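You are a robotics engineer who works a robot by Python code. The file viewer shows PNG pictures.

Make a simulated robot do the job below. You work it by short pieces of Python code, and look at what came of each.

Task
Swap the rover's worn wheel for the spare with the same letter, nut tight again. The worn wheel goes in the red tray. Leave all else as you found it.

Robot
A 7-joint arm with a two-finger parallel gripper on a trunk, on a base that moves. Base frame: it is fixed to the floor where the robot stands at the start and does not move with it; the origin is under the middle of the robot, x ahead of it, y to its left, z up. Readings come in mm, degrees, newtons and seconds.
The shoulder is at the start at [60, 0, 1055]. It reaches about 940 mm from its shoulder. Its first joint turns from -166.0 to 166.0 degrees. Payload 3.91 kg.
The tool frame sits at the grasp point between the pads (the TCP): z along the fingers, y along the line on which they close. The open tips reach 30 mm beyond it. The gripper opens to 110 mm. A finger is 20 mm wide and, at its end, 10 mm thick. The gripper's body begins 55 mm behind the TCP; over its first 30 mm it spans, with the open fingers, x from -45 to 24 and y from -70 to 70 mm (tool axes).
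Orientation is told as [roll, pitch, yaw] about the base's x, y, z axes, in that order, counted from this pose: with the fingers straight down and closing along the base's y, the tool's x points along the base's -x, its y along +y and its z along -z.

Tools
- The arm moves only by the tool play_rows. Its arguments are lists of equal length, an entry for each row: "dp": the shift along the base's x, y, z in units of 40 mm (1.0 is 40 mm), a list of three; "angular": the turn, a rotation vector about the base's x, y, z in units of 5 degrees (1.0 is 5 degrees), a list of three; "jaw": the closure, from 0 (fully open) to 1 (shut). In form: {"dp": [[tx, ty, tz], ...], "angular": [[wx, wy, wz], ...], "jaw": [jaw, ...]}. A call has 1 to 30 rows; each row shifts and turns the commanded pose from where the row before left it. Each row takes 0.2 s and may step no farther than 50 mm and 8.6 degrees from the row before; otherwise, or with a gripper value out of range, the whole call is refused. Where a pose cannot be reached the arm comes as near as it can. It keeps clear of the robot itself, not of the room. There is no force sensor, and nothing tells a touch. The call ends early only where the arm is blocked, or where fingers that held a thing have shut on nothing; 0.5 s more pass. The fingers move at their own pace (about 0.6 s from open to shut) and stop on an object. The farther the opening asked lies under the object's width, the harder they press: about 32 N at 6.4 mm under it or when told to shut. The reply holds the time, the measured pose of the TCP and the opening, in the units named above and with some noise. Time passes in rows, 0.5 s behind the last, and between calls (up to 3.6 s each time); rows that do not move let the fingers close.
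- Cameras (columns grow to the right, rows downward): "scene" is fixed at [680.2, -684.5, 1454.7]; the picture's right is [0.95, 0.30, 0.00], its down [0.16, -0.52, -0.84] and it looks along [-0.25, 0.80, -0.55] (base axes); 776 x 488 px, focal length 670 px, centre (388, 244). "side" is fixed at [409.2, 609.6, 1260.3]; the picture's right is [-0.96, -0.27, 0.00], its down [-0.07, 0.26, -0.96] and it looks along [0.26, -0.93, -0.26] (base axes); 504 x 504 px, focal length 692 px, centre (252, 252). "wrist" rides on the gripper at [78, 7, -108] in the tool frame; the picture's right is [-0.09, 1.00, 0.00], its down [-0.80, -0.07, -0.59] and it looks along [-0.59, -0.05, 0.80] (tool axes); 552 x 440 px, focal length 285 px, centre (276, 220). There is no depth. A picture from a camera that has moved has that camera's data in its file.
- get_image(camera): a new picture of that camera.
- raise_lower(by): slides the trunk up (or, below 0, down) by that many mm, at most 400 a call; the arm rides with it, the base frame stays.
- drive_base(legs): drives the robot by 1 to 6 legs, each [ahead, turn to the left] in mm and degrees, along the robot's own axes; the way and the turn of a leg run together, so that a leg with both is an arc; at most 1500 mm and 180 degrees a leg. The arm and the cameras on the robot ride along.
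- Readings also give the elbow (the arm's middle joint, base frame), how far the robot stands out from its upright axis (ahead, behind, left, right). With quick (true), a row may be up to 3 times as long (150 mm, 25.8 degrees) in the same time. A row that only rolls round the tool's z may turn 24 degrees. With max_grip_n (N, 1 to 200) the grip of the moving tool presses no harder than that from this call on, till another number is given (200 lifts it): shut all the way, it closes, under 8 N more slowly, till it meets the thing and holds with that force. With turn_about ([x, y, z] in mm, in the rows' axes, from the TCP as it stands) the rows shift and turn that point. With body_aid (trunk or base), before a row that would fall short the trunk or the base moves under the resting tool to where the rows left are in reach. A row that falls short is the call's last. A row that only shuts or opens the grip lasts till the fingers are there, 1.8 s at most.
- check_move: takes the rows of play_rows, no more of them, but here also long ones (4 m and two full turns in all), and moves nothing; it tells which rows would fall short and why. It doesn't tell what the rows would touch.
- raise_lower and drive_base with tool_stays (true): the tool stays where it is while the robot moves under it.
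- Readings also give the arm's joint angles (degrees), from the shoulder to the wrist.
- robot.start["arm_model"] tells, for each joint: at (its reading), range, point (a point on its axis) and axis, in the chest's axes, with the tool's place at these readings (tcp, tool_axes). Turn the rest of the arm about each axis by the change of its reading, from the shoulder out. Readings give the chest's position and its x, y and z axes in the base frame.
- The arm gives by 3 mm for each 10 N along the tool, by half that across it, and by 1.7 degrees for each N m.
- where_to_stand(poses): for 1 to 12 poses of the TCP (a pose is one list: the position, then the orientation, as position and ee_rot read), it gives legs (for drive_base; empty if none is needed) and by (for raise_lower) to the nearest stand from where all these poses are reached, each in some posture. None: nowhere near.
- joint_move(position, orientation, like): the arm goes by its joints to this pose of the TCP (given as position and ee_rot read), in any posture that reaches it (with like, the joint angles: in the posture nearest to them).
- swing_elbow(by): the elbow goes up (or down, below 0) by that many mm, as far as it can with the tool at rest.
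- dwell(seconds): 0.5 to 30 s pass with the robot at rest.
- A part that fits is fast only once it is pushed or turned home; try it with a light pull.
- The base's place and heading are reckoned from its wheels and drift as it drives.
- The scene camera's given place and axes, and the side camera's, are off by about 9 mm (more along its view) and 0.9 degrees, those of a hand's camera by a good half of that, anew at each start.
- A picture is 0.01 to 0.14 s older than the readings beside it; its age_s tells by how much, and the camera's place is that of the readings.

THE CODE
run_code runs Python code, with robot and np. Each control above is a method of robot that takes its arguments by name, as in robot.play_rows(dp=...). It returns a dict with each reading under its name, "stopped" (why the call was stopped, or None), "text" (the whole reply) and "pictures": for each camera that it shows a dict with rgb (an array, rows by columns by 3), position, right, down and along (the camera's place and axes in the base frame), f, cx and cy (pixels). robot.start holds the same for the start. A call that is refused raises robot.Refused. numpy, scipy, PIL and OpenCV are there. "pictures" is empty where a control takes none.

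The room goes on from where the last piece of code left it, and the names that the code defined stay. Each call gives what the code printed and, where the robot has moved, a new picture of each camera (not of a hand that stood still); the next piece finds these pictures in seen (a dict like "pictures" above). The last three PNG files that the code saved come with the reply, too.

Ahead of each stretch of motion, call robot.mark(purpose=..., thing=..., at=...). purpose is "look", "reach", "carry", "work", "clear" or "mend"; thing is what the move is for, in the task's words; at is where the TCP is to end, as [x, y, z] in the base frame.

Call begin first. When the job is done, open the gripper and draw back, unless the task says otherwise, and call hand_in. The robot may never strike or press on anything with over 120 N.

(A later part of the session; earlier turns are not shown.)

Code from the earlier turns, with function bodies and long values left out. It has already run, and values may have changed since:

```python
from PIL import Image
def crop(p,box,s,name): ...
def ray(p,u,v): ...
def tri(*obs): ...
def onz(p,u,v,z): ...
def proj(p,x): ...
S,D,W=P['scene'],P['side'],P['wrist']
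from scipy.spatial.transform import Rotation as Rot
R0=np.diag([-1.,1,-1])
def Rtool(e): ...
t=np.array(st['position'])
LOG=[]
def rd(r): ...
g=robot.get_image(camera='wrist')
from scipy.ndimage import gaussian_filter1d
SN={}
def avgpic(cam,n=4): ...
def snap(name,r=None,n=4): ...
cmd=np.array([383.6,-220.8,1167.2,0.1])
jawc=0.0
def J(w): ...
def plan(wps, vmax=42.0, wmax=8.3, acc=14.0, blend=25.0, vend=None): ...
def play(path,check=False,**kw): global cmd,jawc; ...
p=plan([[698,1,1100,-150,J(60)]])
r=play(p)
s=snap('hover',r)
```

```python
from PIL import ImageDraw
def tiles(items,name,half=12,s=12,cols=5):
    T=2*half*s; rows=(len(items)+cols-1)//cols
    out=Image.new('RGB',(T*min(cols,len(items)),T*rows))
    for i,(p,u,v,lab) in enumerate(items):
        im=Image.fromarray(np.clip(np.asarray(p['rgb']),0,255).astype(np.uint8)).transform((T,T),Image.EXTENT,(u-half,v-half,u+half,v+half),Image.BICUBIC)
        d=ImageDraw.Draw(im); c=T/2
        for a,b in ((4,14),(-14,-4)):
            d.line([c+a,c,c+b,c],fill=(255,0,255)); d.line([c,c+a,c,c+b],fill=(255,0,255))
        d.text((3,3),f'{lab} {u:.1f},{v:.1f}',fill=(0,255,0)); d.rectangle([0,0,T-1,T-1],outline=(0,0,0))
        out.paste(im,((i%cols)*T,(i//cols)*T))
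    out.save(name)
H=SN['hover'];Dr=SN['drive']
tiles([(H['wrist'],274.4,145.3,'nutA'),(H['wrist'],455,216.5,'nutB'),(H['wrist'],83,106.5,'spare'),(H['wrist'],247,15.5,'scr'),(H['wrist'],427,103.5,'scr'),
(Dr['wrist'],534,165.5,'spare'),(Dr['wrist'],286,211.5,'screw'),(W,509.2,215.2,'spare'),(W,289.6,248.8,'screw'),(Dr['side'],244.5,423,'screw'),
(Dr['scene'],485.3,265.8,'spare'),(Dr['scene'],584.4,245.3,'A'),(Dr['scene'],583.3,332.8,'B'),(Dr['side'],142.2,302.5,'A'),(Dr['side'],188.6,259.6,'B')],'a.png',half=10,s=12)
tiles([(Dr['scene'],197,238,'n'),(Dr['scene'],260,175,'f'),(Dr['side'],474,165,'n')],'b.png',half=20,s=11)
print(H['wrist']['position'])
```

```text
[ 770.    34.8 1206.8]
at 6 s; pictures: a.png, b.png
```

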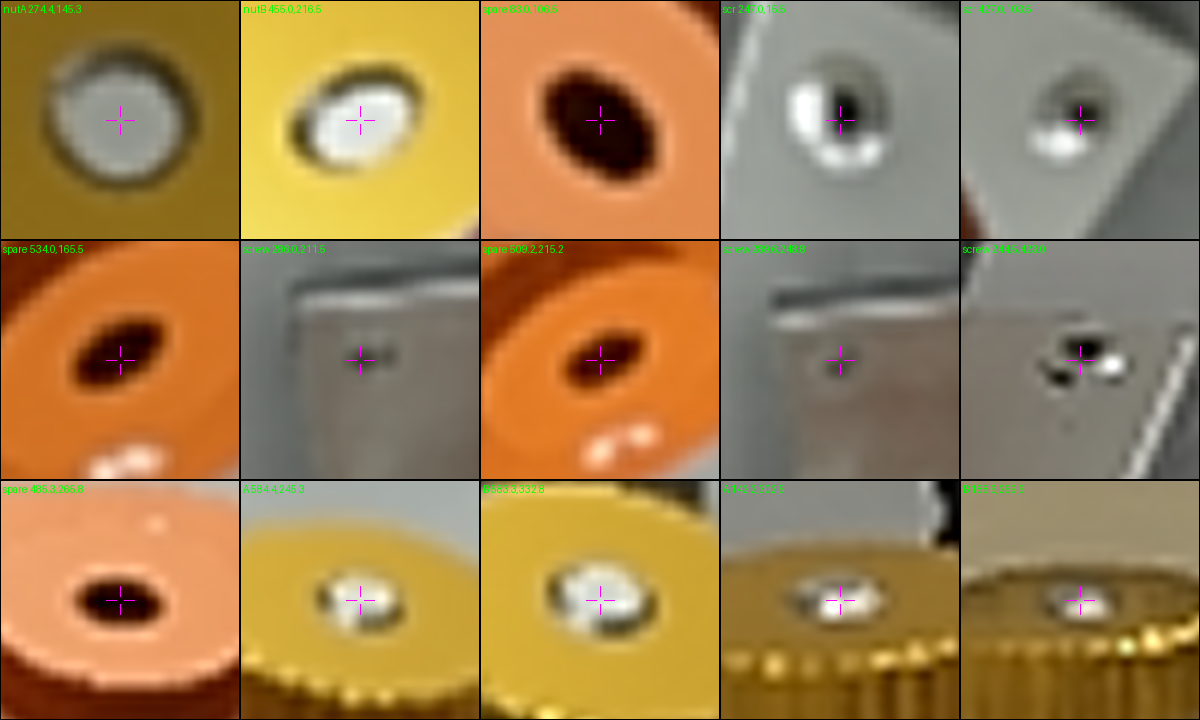

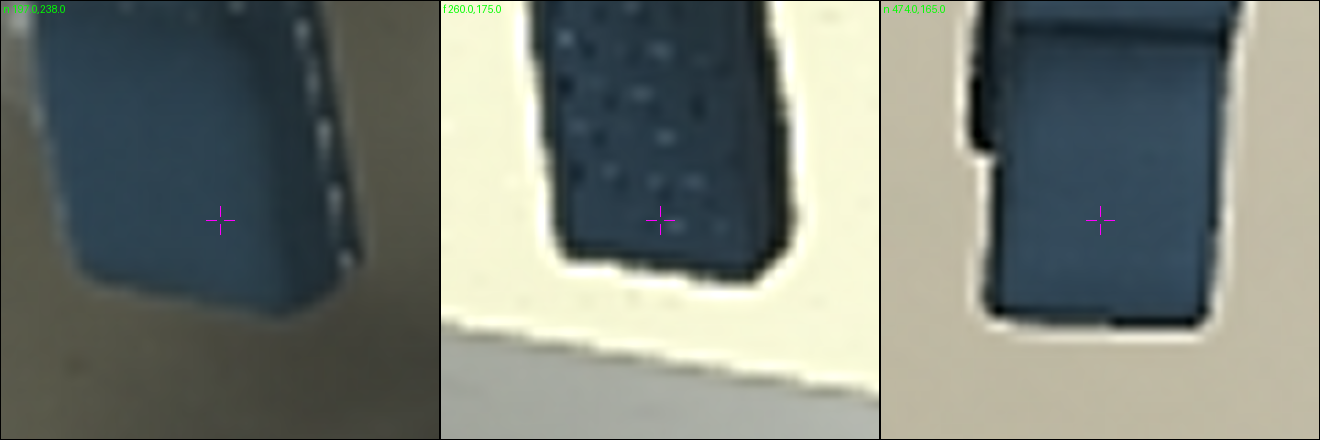

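```python
from scipy.optimize import least_squares
np.set_printoptions(suppress=True,linewidth=170)
Wc0=np.array([78.4,7.1,-108.4]); WR0=np.stack([R0.T@W['right'],R0.T@W['down'],R0.T@W['along']],1)
def orth(M):
    U,_,V=np.linalg.svd(M); return U@V
WR0=orth(WR0)
C0={'scene':(S['position'],orth(np.stack([S['right'],S['down'],S['along']],1)),S),'side':(D['position'],orth(np.stack([D['right'],D['down'],D['along']],1)),D),'wrist':(Wc0,WR0,W)}
POSE={'start':(np.array([275.6,-222.3,1167.2,0.]),3.,.3),'drive':(SN['drive']['cmd'],.5,.1),'hover':(SN['hover']['cmd'],.5,.1)}
LM={'A':[698,1,1027],'B':[707,-157,1027],'spare':[562,213,825],'scr1':[651,-222,776]}
OBS=[('hover','wrist','A',274.5,145.1,.3),('hover','wrist','B',454.7,216.3,.4),('hover','wrist','spare',83,106.9,.4),
('drive','wrist','spare',533.9,164.9,.4),('drive','wrist','scr1',286.6,211.3,.6),('start','wrist','spare',509.6,215.2,.4),('start','wrist','scr1',289.8,249,.6),('drive','side','scr1',244.7,423,.6),
('drive','scene','spare',485.3,266,.3),('drive','scene','A',584.4,245.4,.3),('drive','scene','B',583.4,332.8,.3),('drive','side','A',142,302.5,.3),('drive','side','B',188.6,259.8,.3),
('drive','wrist',(10,-55,30),163.6,171.9,.5),('drive','wrist',(-10,-55,30),174.3,201.7,.5),('drive','wrist',(10,55,30),377,156.1,.5),('drive','wrist',(-10,55,30),372.6,188.6,.5),
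('hover','wrist',(10,-29.5,30),211.2,168.2,.5),('hover','wrist',(-10,-29.5,30),218,199,.8),('hover','wrist',(10,29.5,30),326.6,159.8,.5),('hover','wrist',(-10,29.5,30),325.4,192,.8),
('hover','scene',(-10,-29.5,30),571.3,195.2,.5),('hover','scene',(10,-29.5,30),586.6,193.7,.5),('hover','scene',(0,38.5,30),608.8,225.6,.8),
('hover','side',(0,-38.5,30),143,266.5,.5),('hover','side',(10,29.5,30),126.7,248.7,.7),
('drive','scene',(10,55,30),250.8,178.7,.5),('drive','scene',(-10,55,30),268.5,181.1,.5),('drive','scene',(0,-64,30),193.5,245.3,.8),
('drive','side',(0,64,30),473.7,174.8,.5),('drive','side',(-10,-55,30),462,158.8,.7),
('start','scene',(-10,55,30),171,165.5,.6),('start','scene',(0,-64,30),83.3,224.3,.8)]
def camof(c,pose,cal,dr=np.zeros(3)):
    p0,Rc,P_=C0[c]; k=cal[c]; Rc=Rc@Rot.from_rotvec(np.radians(k[3:6])).as_matrix(); p=p0+k[:3]
    if c=='wrist':
        Rt=Rot.from_rotvec(np.radians(dr)).as_matrix()@Rtool([0,0,pose[3]]); p=pose[:3]+Rt@p; Rc=Rt@Rc
    return dict(position=p,right=Rc[:,0],down=Rc[:,1],along=Rc[:,2],f=P_['f']*(1+k[6]/100),cx=P_['cx'],cy=P_['cy'],k1=k[7]/100)
def proj(p,x):
    r=np.array(x,float)-p['position']; z=r@p['along']; a=(r@p['right'])/z; b=(r@p['down'])/z; m=1+p.get('k1',0)*(a*a+b*b)
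    return np.stack([p['cx']+p['f']*a*m, p['cy']+p['f']*b*m],-1)
def ray(p,u,v):
    a0=(u-p['cx'])/p['f'];b0=(v-p['cy'])/p['f'];a,b=a0,b0
    for _ in range(8):
        m=1+p.get('k1',0)*(a*a+b*b);a=a0/m;b=b0/m
    d=np.array(p['along'])+np.array(p['right'])*a+np.array(p['down'])*b
    return np.array(p['position'],float), d/np.linalg.norm(d)
def bundle(sf=.5,sk=1.,show=True):
    global CAL,LMf,PD
    cs=list(C0);ls=list(LM);ps=list(POSE)
    def un(x):
        cal={c:x[8*i:8*i+8] for i,c in enumerate(cs)};o=24
        lm={l:x[o+3*i:o+3*i+3] for i,l in enumerate(ls)};o+=3*len(ls)
        pd={l:x[o+6*i:o+6*i+6] for i,l in enumerate(ps)};return cal,lm,pd
    def res(x):
        cal,lm,pd=un(x);out=[]
        for sn,c,l,u,v,sg in OBS:
            pose=POSE[sn][0]+np.r_[pd[sn][:3],0]
            X=lm[l] if isinstance(l,str) else pose[:3]+Rot.from_rotvec(np.radians(pd[sn][3:])).as_matrix()@Rtool([0,0,pose[3]])@np.array(l,float)
            out+=list((proj(camof(c,pose,cal,pd[sn][3:]),X)-[u,v])/sg)
        for c in cs: out+=list(cal[c]/(np.array([5,5,5,.5,.5,.5,sf,sk]) if c=='wrist' else np.array([10,10,10,.9,.9,.9,sf,sk])))
        for p_ in ps: out+=list(pd[p_]/np.array([POSE[p_][1]]*2+[min(POSE[p_][1],1.5),.1,.1,POSE[p_][2]]))
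        return np.array(out)
    x0=np.r_[np.zeros(24),np.concatenate([LM[l] for l in ls]),np.zeros(6*len(ps))].astype(float)
    so=least_squares(res,x0,loss='soft_l1',f_scale=2); CAL,LMf,PD=un(so.x); sd=un(np.sqrt(np.diag(np.linalg.inv(so.jac.T@so.jac))))
    print('cost',round(so.cost,1))
    for c in cs: print(c,CAL[c].round(2))
    for l in ls: print(l,LMf[l].round(2),sd[1][l].round(2))
    if show:
        for p_ in ps: print(p_,PD[p_].round(2))
        f=so.fun
        for i,o in enumerate(OBS):
            if np.abs(f[2*i:2*i+2]).max()>1.5: print(o,(f[2*i:2*i+2]*o[5]).round(1))
bundle(.01,.01); bundle(1,3)
```

```text
cost 22.6
scene [-9.55  7.43 -9.55 -0.51  0.37 -0.23 -0.    0.  ]
side [ 1.15 -6.32 -1.17 -0.45 -0.41  0.34  0.   -0.  ]
wrist [-5.62  2.54  3.55  0.12  0.05 -0.56  0.   -0.  ]
A [ 698.68   -0.77 1020.4 ] [0.53 0.55 0.64]
B [ 707.24 -155.39 1020.26] [0.63 0.68 0.69]
spare [562.49 216.48 814.43] [1.2  1.59 2.1 ]
scr1 [ 657.16 -218.11  770.91] [1.33 1.23 1.94]
start [ 0.31  1.19 -0.14 -0.01  0.04 -0.06]
drive [ 0.11 -0.01 -0.1  -0.   -0.   -0.04]
hover [-0.1  -0.02  0.15 -0.01  0.    0.04]
('drive', 'wrist', (10, -55, 30), 163.6, 171.9, 0.5) [-0.1 -0.9]
('drive', 'wrist', (-10, -55, 30), 174.3, 201.7, 0.5) [0.3 1.4]
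('drive', 'wrist', (-10, 55, 30), 372.6, 188.6, 0.5) [-0.3  1.3]
('hover', 'scene', (10, -29.5, 30), 586.6, 193.7, 0.5) [ 0.8 -0.2]
('drive', 'scene', (10, 55, 30), 250.8, 178.7, 0.5) [-0.9 -0.3]
cost 22.0
scene [ -9.65   9.15 -10.63  -0.51   0.33  -0.22  -0.41   0.99]
side [ 1.14 -5.85 -0.87 -0.46 -0.4   0.33  0.11 -0.49]
wrist [-5.11  2.61  2.87  0.12  0.04 -0.55  0.64 -0.54]
A [ 698.67   -0.82 1020.39] [0.54 0.56 0.65]
B [ 707.18 -155.36 1020.21] [0.65 0.71 0.69]
spare [562.53 216.34 814.38] [1.3  3.65 2.48]
scr1 [ 657.13 -218.17  770.85] [1.36 1.5  2.16]
start [ 0.43  1.23 -0.09 -0.01  0.03 -0.01]
drive [ 0.08 -0.   -0.09 -0.01  0.   -0.03]
hover [-0.07 -0.04  0.12 -0.01  0.    0.04]
('drive', 'wrist', (10, -55, 30), 163.6, 171.9, 0.5) [-0.1 -0.8]
('drive', 'wrist', (-10, -55, 30), 174.3, 201.7, 0.5) [0.3 1.4]
('drive', 'wrist', (-10, 55, 30), 372.6, 188.6, 0.5) [-0.3  1.3]
('hover', 'scene', (10, -29.5, 30), 586.6, 193.7, 0.5) [ 0.8 -0.2]
('drive', 'scene', (10, 55, 30), 250.8, 178.7, 0.5) [-0.8 -0.2]
at 6 s; pictures: none, as the robot has not moved
```

```python
bundle(.01,.01,False)
def cam(sn,c):
    s=SN[sn] if isinstance(sn,str) else sn
    pd=PD.get(sn,np.zeros(6)) if isinstance(sn,str) else np.zeros(6)
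    p=camof(c,s['cmd']+np.r_[pd[:3],0],CAL,pd[3:]); p['rgb']=s[c]['rgb']; return p
def circ(c,r,n=72):
    a=np.linspace(0,2*np.pi,n,endpoint=False); return np.array(c,float)+np.stack([r*np.cos(a),r*np.sin(a),0*a],1)
def over(p,center,half,s,name,pts=(),gam=1.):
    u,v=proj(p,center) if len(center)==3 else center
    u=round(u);v=round(v);T=int(2*half*s)
    a=(np.clip(np.asarray(p['rgb'],float),0,255)/255)**gam*255
    im=Image.fromarray(a.astype(np.uint8)).transform((T,T),Image.EXTENT,(u-half,v-half,u+half,v+half),Image.BICUBIC); d=ImageDraw.Draw(im)
    cols=[(255,0,255),(0,255,0),(0,255,255),(255,0,0),(255,255,255),(0,0,255)]
    for i,P_ in enumerate(pts):
        for q in (proj(p,np.atleast_2d(P_))-[u-half,v-half])*s: d.ellipse([q[0]-1.2,q[1]-1.2,q[0]+1.2,q[1]+1.2],fill=cols[i%6])
    d.text((3,3),f'origin {u-half},{v-half} x{s}',fill=(0,255,0))
    if name: im.save(name)
    return im
ax=LMf['A'][:2]
cs=[circ([*ax,1020],16,36),circ([*ax,1009],16,36),circ([*ax,1005],19,36),circ([*ax,993],19,36),circ([*ax,993],47),circ([*ax,954],47)]
over(cam('hover','side'),[*ax,995],55,9,'a.png',cs);over(cam('hover','scene'),[*ax,995],50,10,'b.png',cs);over(cam('hover','wrist'),[*ax,995],72,7,'c.png',cs)
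```

```text
cost 22.6
scene [-9.55  7.43 -9.55 -0.51  0.37 -0.23 -0.    0.  ]
side [ 1.15 -6.32 -1.17 -0.45 -0.41  0.34  0.   -0.  ]
wrist [-5.62  2.54  3.55  0.12  0.05 -0.56  0.   -0.  ]
A [ 698.68   -0.77 1020.4 ] [0.53 0.55 0.64]
B [ 707.24 -155.39 1020.26] [0.63 0.68 0.69]
spare [562.49 216.48 814.43] [1.2  1.59 2.1 ]
scr1 [ 657.16 -218.11  770.91] [1.33 1.23 1.94]
at 6 s; pictures: a.png, b.png, c.png
```

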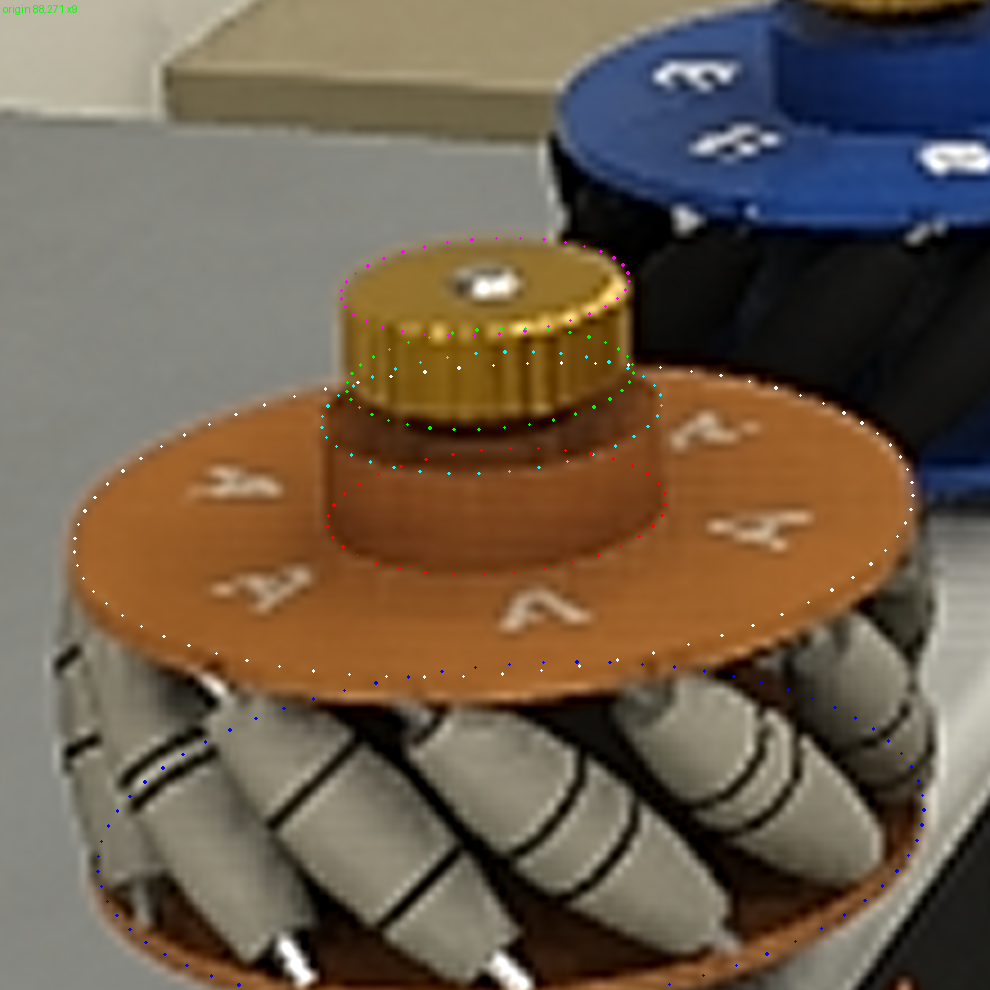

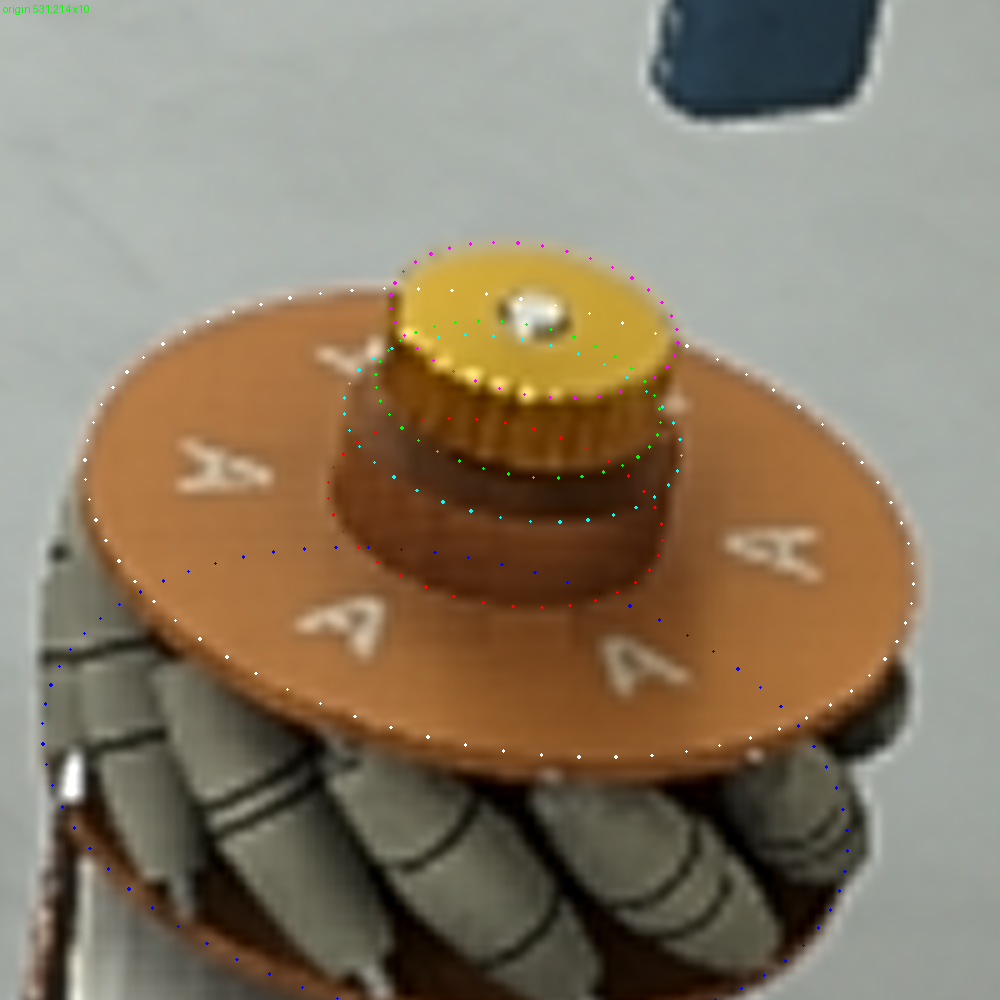

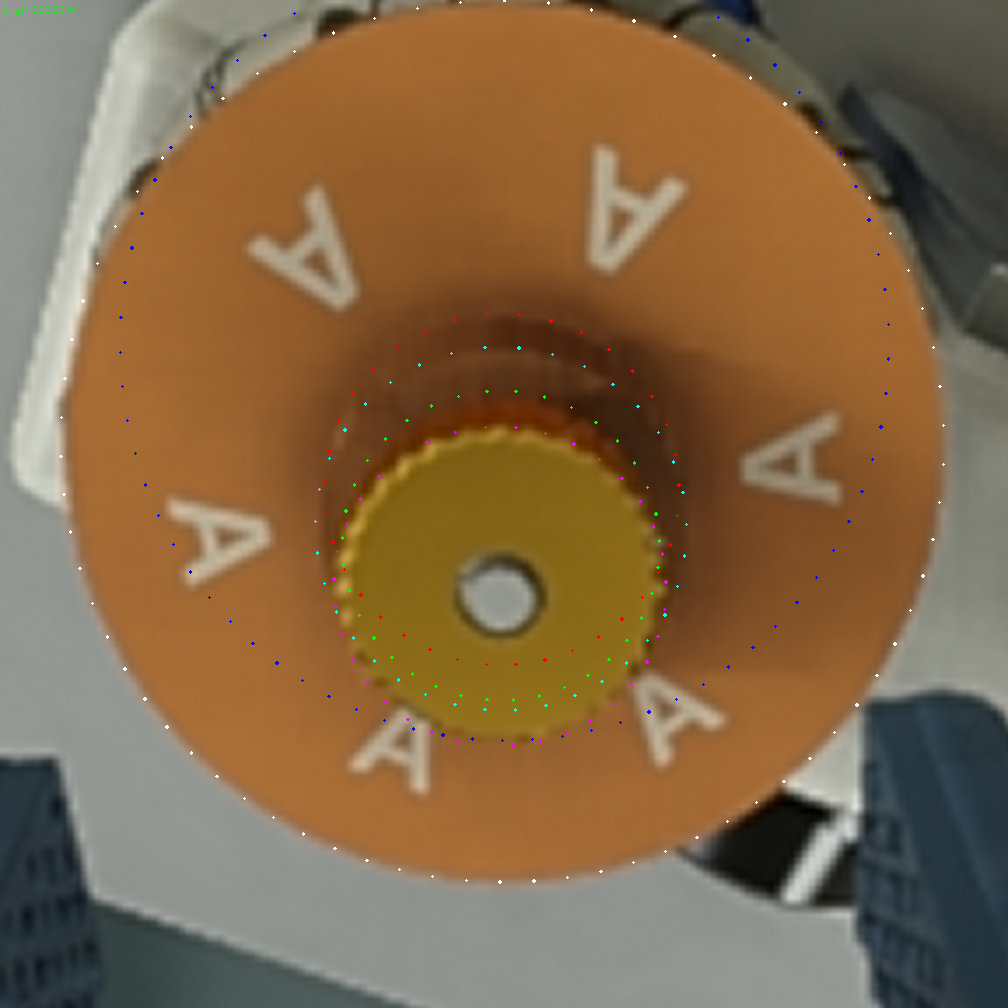

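```python
AX=np.array([698.7,-0.8])
def grip(j,n=1,**kw): return play([list(cmd)+[jawc]]+[list(cmd)+[j]]*n,**kw)
robot.mark(purpose='reach',thing='nut of the worn wheel',at=[*AX,1038.5])
r=play(plan([[*AX,1038.5,-170,J(46)]])); s=snap('n0open',r)
over(cam('n0open','side'),[*ax,1015],45,11,'a.png',cs[:3]);over(cam('n0open','scene'),[*ax,1015],45,11,'b.png',cs[:3]);over(cam('n0open','wrist'),[*ax,1015],72,7,'c.png',cs+[LMf['A']])
```

```text
cmd [ 698.7   -0.8 1038.5 -170. ] rows 6
{'stopped': None, 'time_s': 8.1, 'position': [699.6, -0.5, 1037.3], 'ee_rot': [-0.2, -0.2, -170.2], 'grip_width': 46.6, 'joint angles': [-14.8, 28.3, -20.8, 91.6, 11.0, 62.3, 161.4], 'robot x, y, heading': [107.3, -1.1, 0.2], 'chest position': [107.1, 0.7, 1054.5]}
at 8 s; pictures: scene, wrist, side, a.png, b.png, c.png
```

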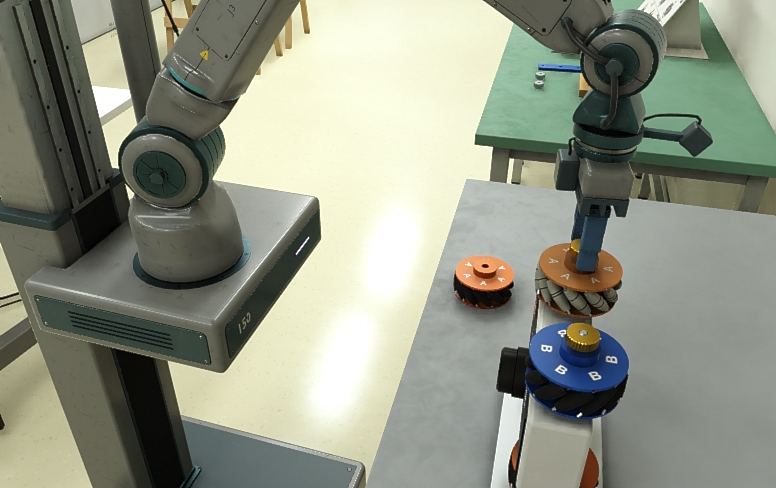

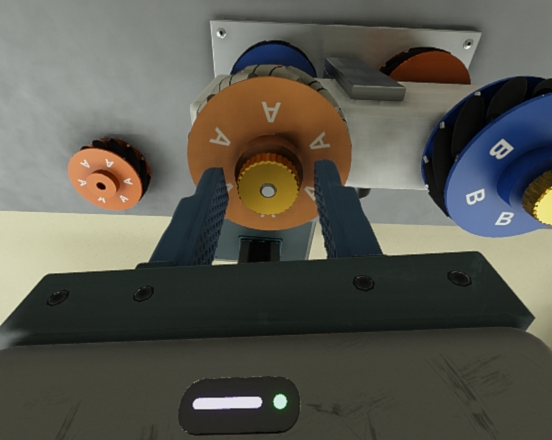

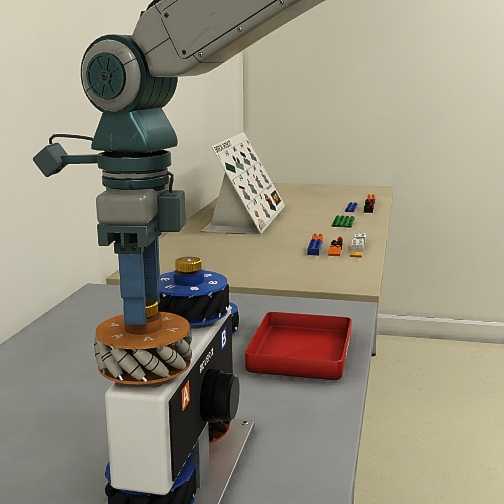

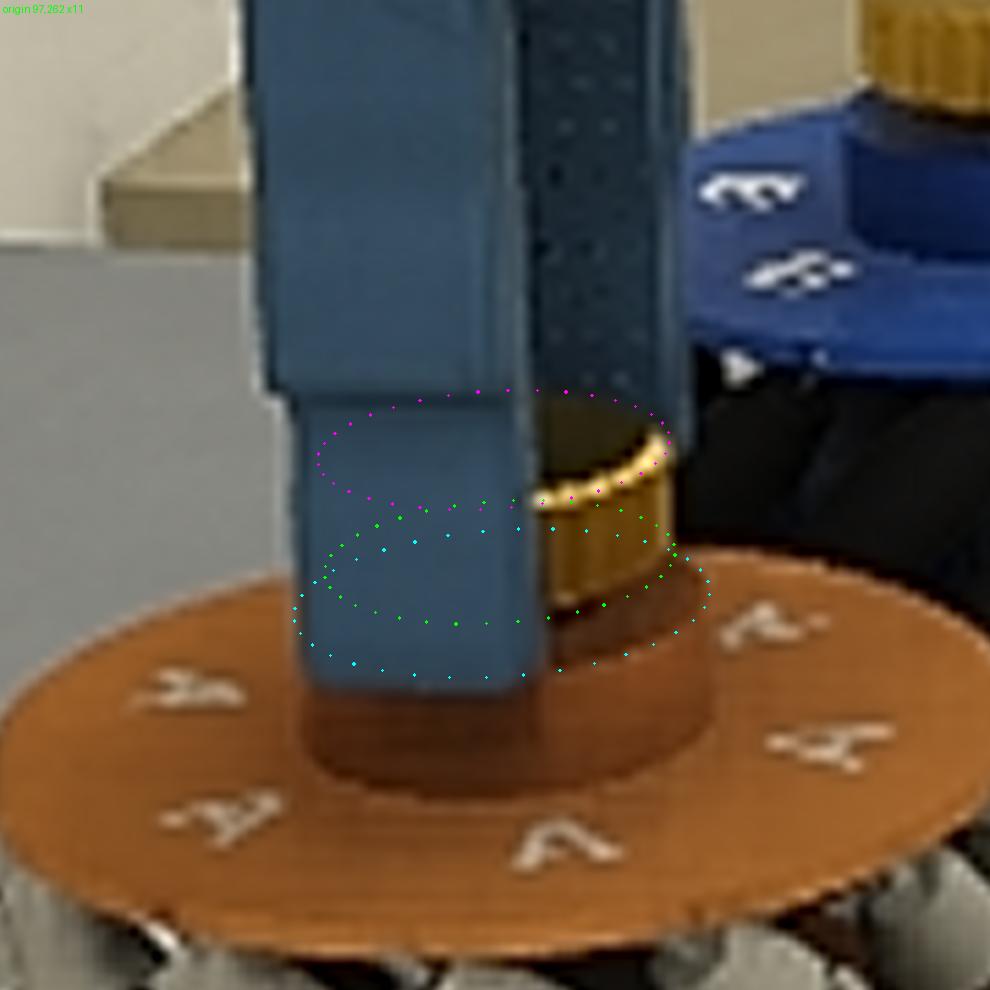

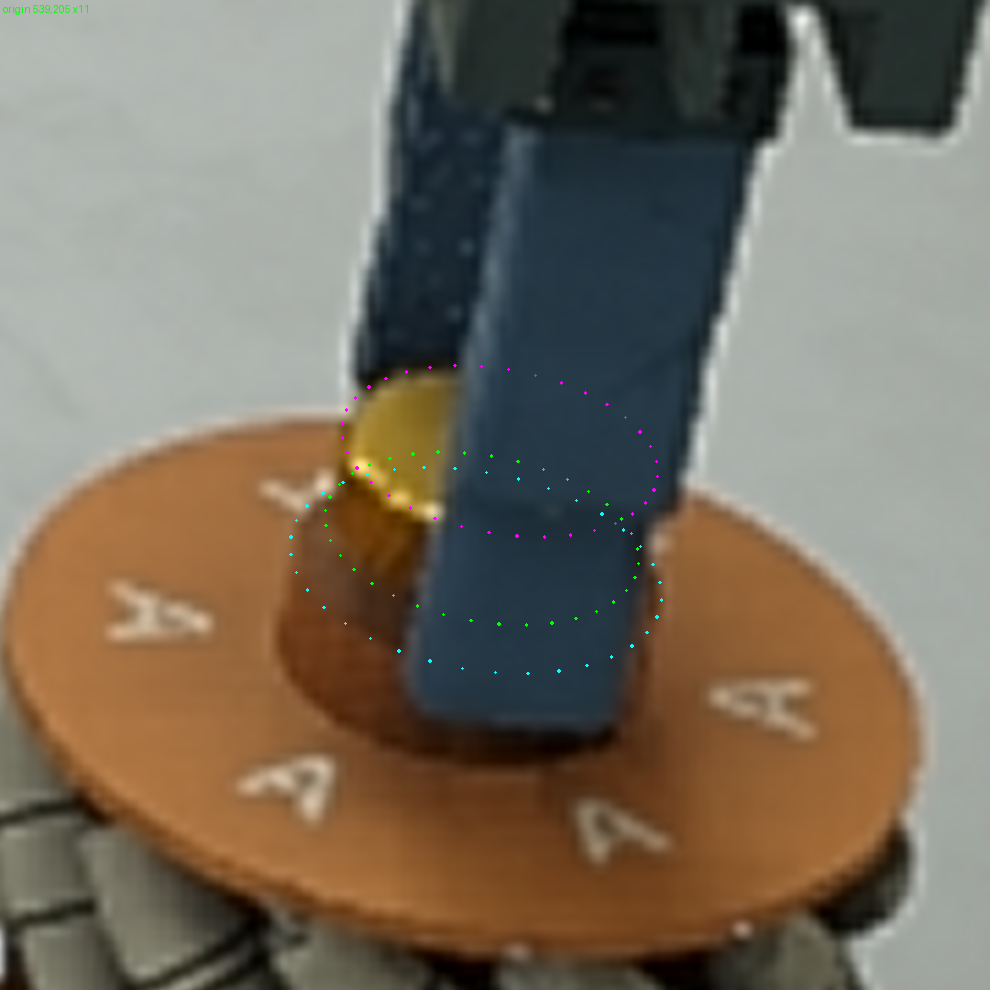

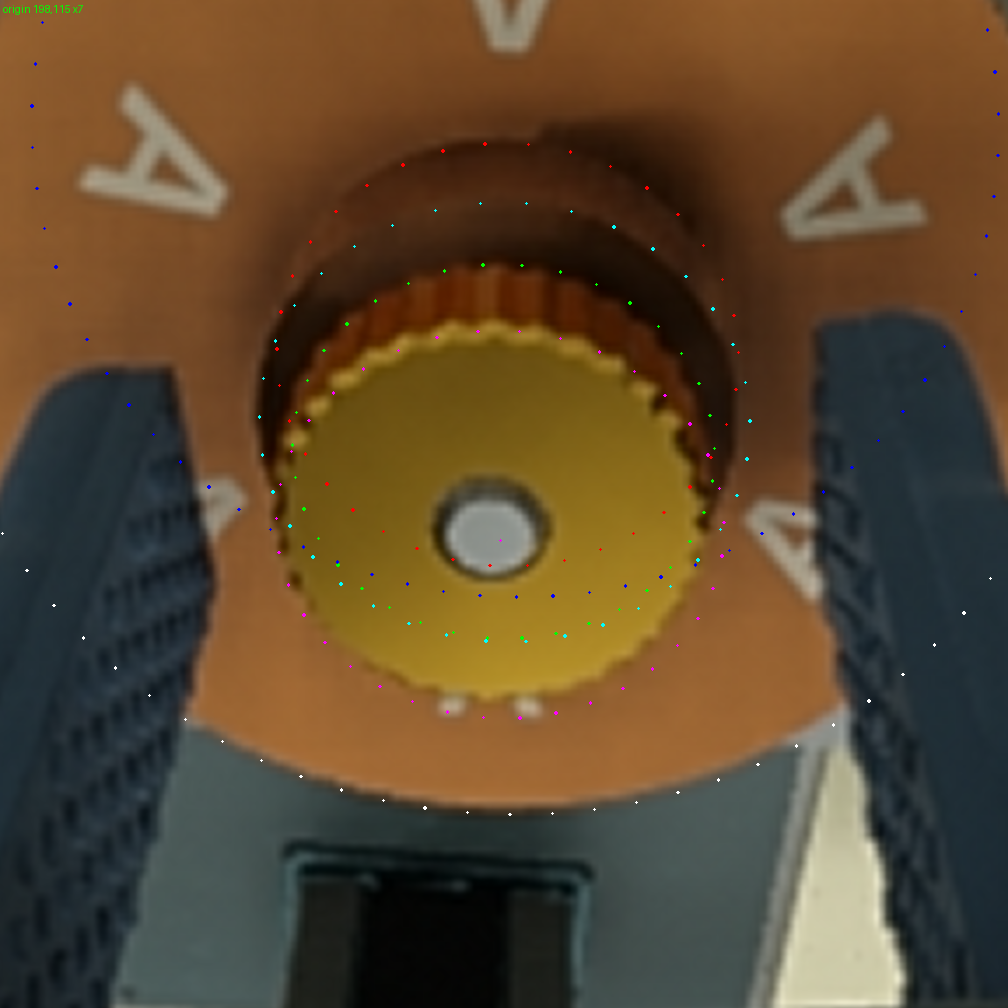

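```python
POSE['n0open']=(SN['n0open']['cmd'],.5,.1)
OBS+=[('n0open','wrist','A',198+491/7,115+530/7,.3),('n0open','wrist','spare',101,186,1.)]
bundle(.01,.01,False)
AX=np.array([699.1,-0.3])
def turn(yaw,z,jaw=None,wmax=22.,acc=9.,xy=None,**kw):
    # roll round the tool's z, eased
    d=yaw-cmd[3]; u=np.linspace(0,abs(d),400); mid=(u[1:]+u[:-1])/2
    v=np.minimum(wmax,np.minimum(np.sqrt(2*acc*mid),np.sqrt(2*acc*(abs(d)-mid))))
    T=np.r_[0,np.cumsum(np.diff(u)/v)];N=int(np.ceil(T[-1]));f=np.interp(np.linspace(0,T[-1],N+1),T,u)/abs(d)
    a=np.r_[cmd,jawc];b=np.r_[cmd[:2] if xy is None else xy,z,yaw,jawc if jaw is None else jaw]
    return a+f[:,None]*(b-a)
r=play([[*cmd,jawc],[*AX,1038.5,-170,J(38)],[*AX,1038.5,-170,1.]]); snap('n0shut',r)
robot.mark(purpose='work',thing='nut of the worn wheel',at=[*AX,1039.3])
p=turn(-50,1039.3); print(play(p,check=True))
r=play(p); snap('n1',r)
over(cam('n1','side'),[*ax,1015],45,11,'a.png',cs[:3]);over(cam('n0shut','wrist'),[*ax,1015],72,7,'b.png',cs[:3]);over(cam('n1','wrist'),[*ax,1015],72,7,'c.png',cs[:3])
```

```text
cost 23.5
scene [-9.37  7.32 -8.92 -0.55  0.36 -0.24 -0.    0.  ]
side [ 0.87 -5.42 -0.73 -0.48 -0.43  0.31  0.   -0.  ]
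wrist [-5.72  2.55  3.47  0.17  0.04 -0.58  0.   -0.  ]
A [ 698.95   -0.41 1020.13] [0.44 0.41 0.57]
B [ 707.52 -155.09 1019.99] [0.57 0.61 0.63]
spare [562.6  217.22 813.52] [1.17 1.43 1.92]
scr1 [ 657.32 -218.07  770.18] [1.32 1.2  1.82]
cmd [ 699.1   -0.3 1038.5 -170. ] rows 2
{'stopped': None, 'time_s': 8.8, 'position': [699.1, -0.7, 1037.6], 'ee_rot': [-0.2, -0.2, -170.2], 'grip_width': 30.9, 'joint angles': [-14.8, 28.3, -20.8, 91.5, 11.1, 62.4, 161.4], 'robot x, y, heading': [107.3, -1.1, 0.2], 'chest position': [107.1, 0.8, 1054.5]}
every row is in reach
cmd [ 699.1   -0.3 1039.3  -50. ] rows 8
{'stopped': None, 'time_s': 10.9, 'position': [699.1, -0.5, 1038.0], 'ee_rot': [-0.1, 0.0, -49.8], 'grip_width': 29.9, 'joint angles': [2.3, 27.0, 3.0, 91.6, -1.6, 61.5, 51.1], 'robot x, y, heading': [107.3, -1.1, 0.2], 'chest position': [107.2, 1.0, 1054.5]}
at 11 s; pictures: scene, wrist, side, a.png, b.png, c.png
```

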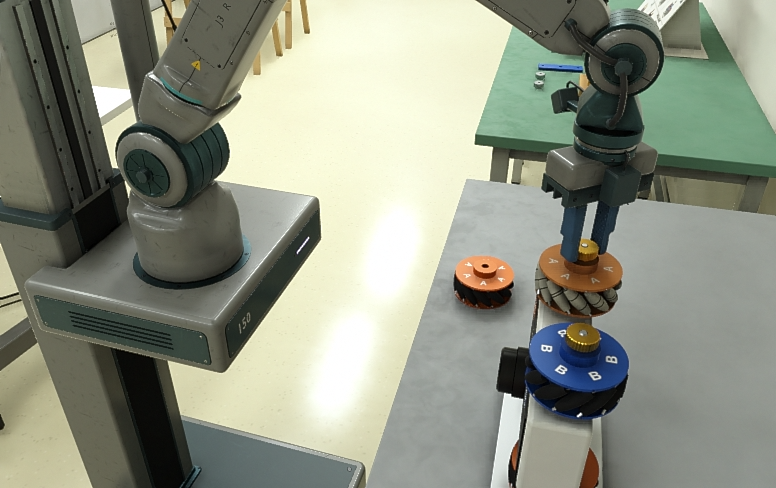

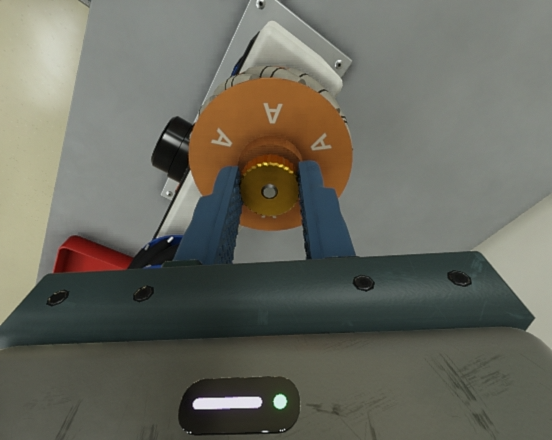

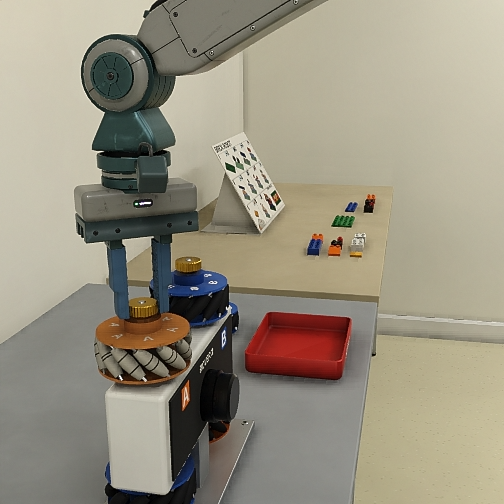

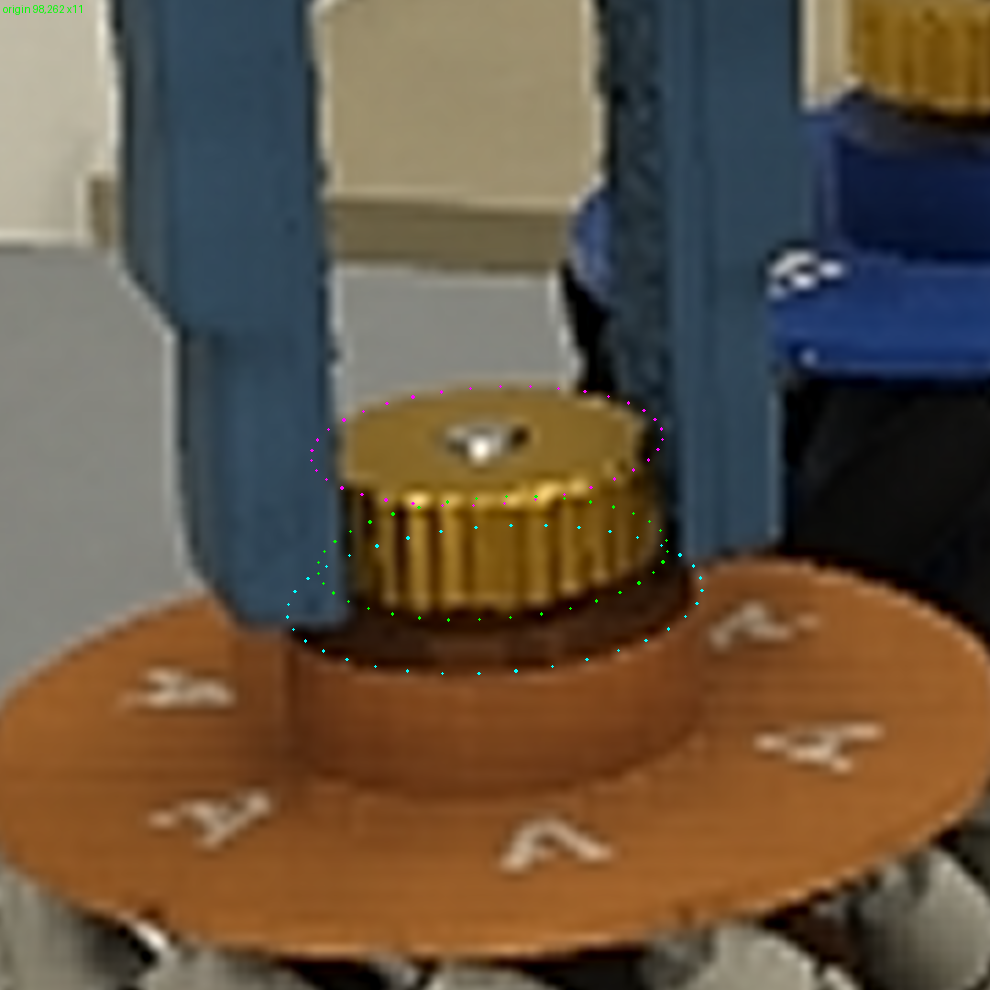

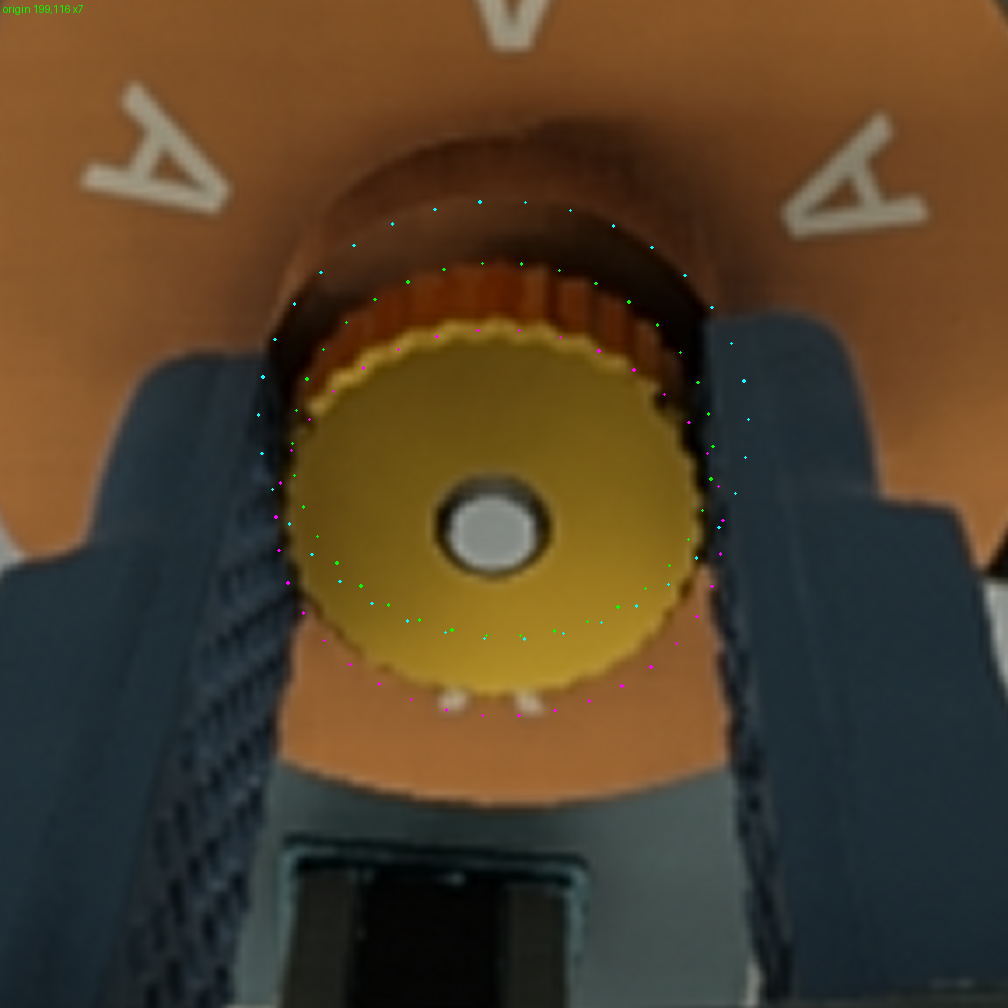

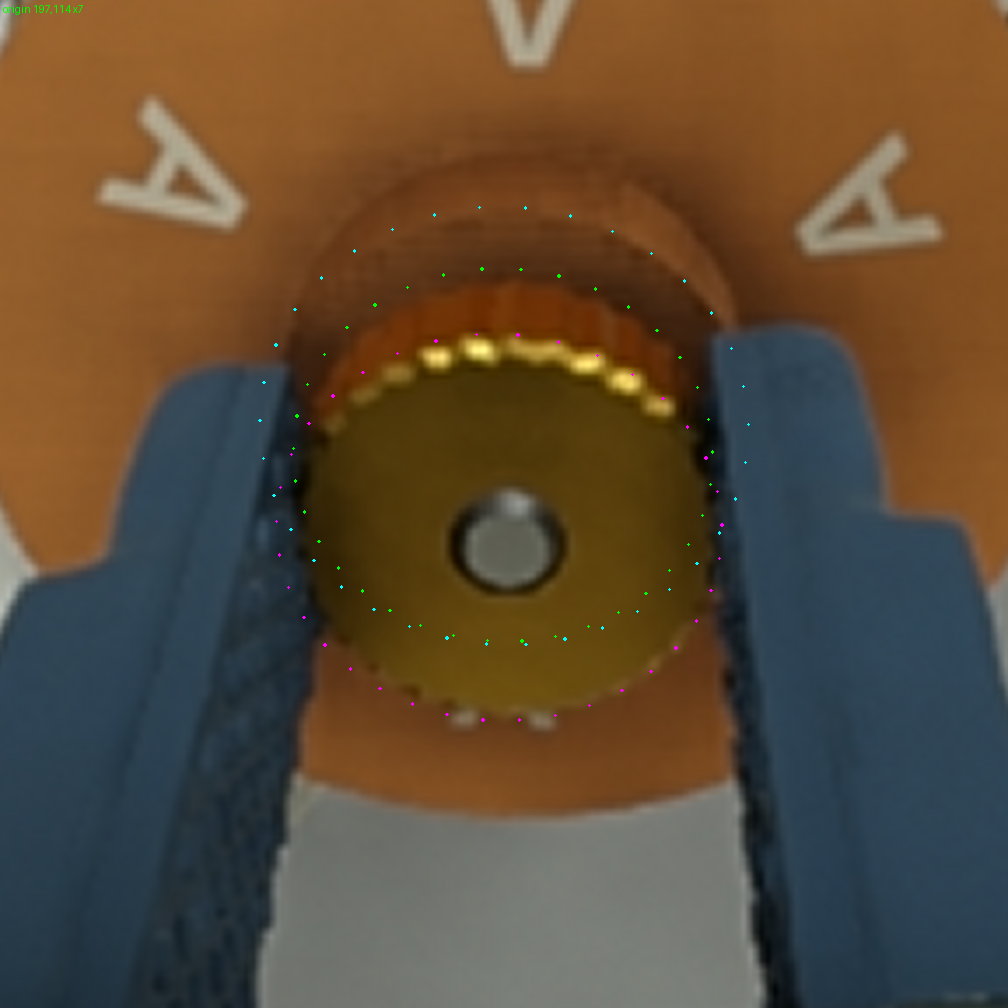

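```python
robot.mark(purpose='work',thing='nut of the worn wheel',at=[*AX,1041])
p=turn(166,1041,xy=[699.0,-0.5]); print(play(p,check=True))
r=play(p); snap('n2',r)
over(cam('n2','side'),[*ax,1015],45,11,'a.png',cs[:3]);over(cam('n2','scene'),[*ax,1015],45,11,'b.png',cs[:3]);over(cam('n2','wrist'),(270,187),72,7,'c.png',cs[:3])
```

```text
every row is in reach
cmd [ 699.    -0.5 1041.   166. ] rows 13
{'stopped': None, 'time_s': 13.9, 'position': [699.4, 0.2, 1037.6], 'ee_rot': [-0.1, -0.1, 165.9], 'grip_width': 29.9, 'joint angles': [33.9, 35.1, 49.3, 91.7, -28.2, 66.5, -144.1], 'robot x, y, heading': [107.3, -1.1, 0.2], 'chest position': [109.2, 0.9, 1056.2]}
at 14 s; pictures: scene, wrist, side, a.png, b.png, c.png
```

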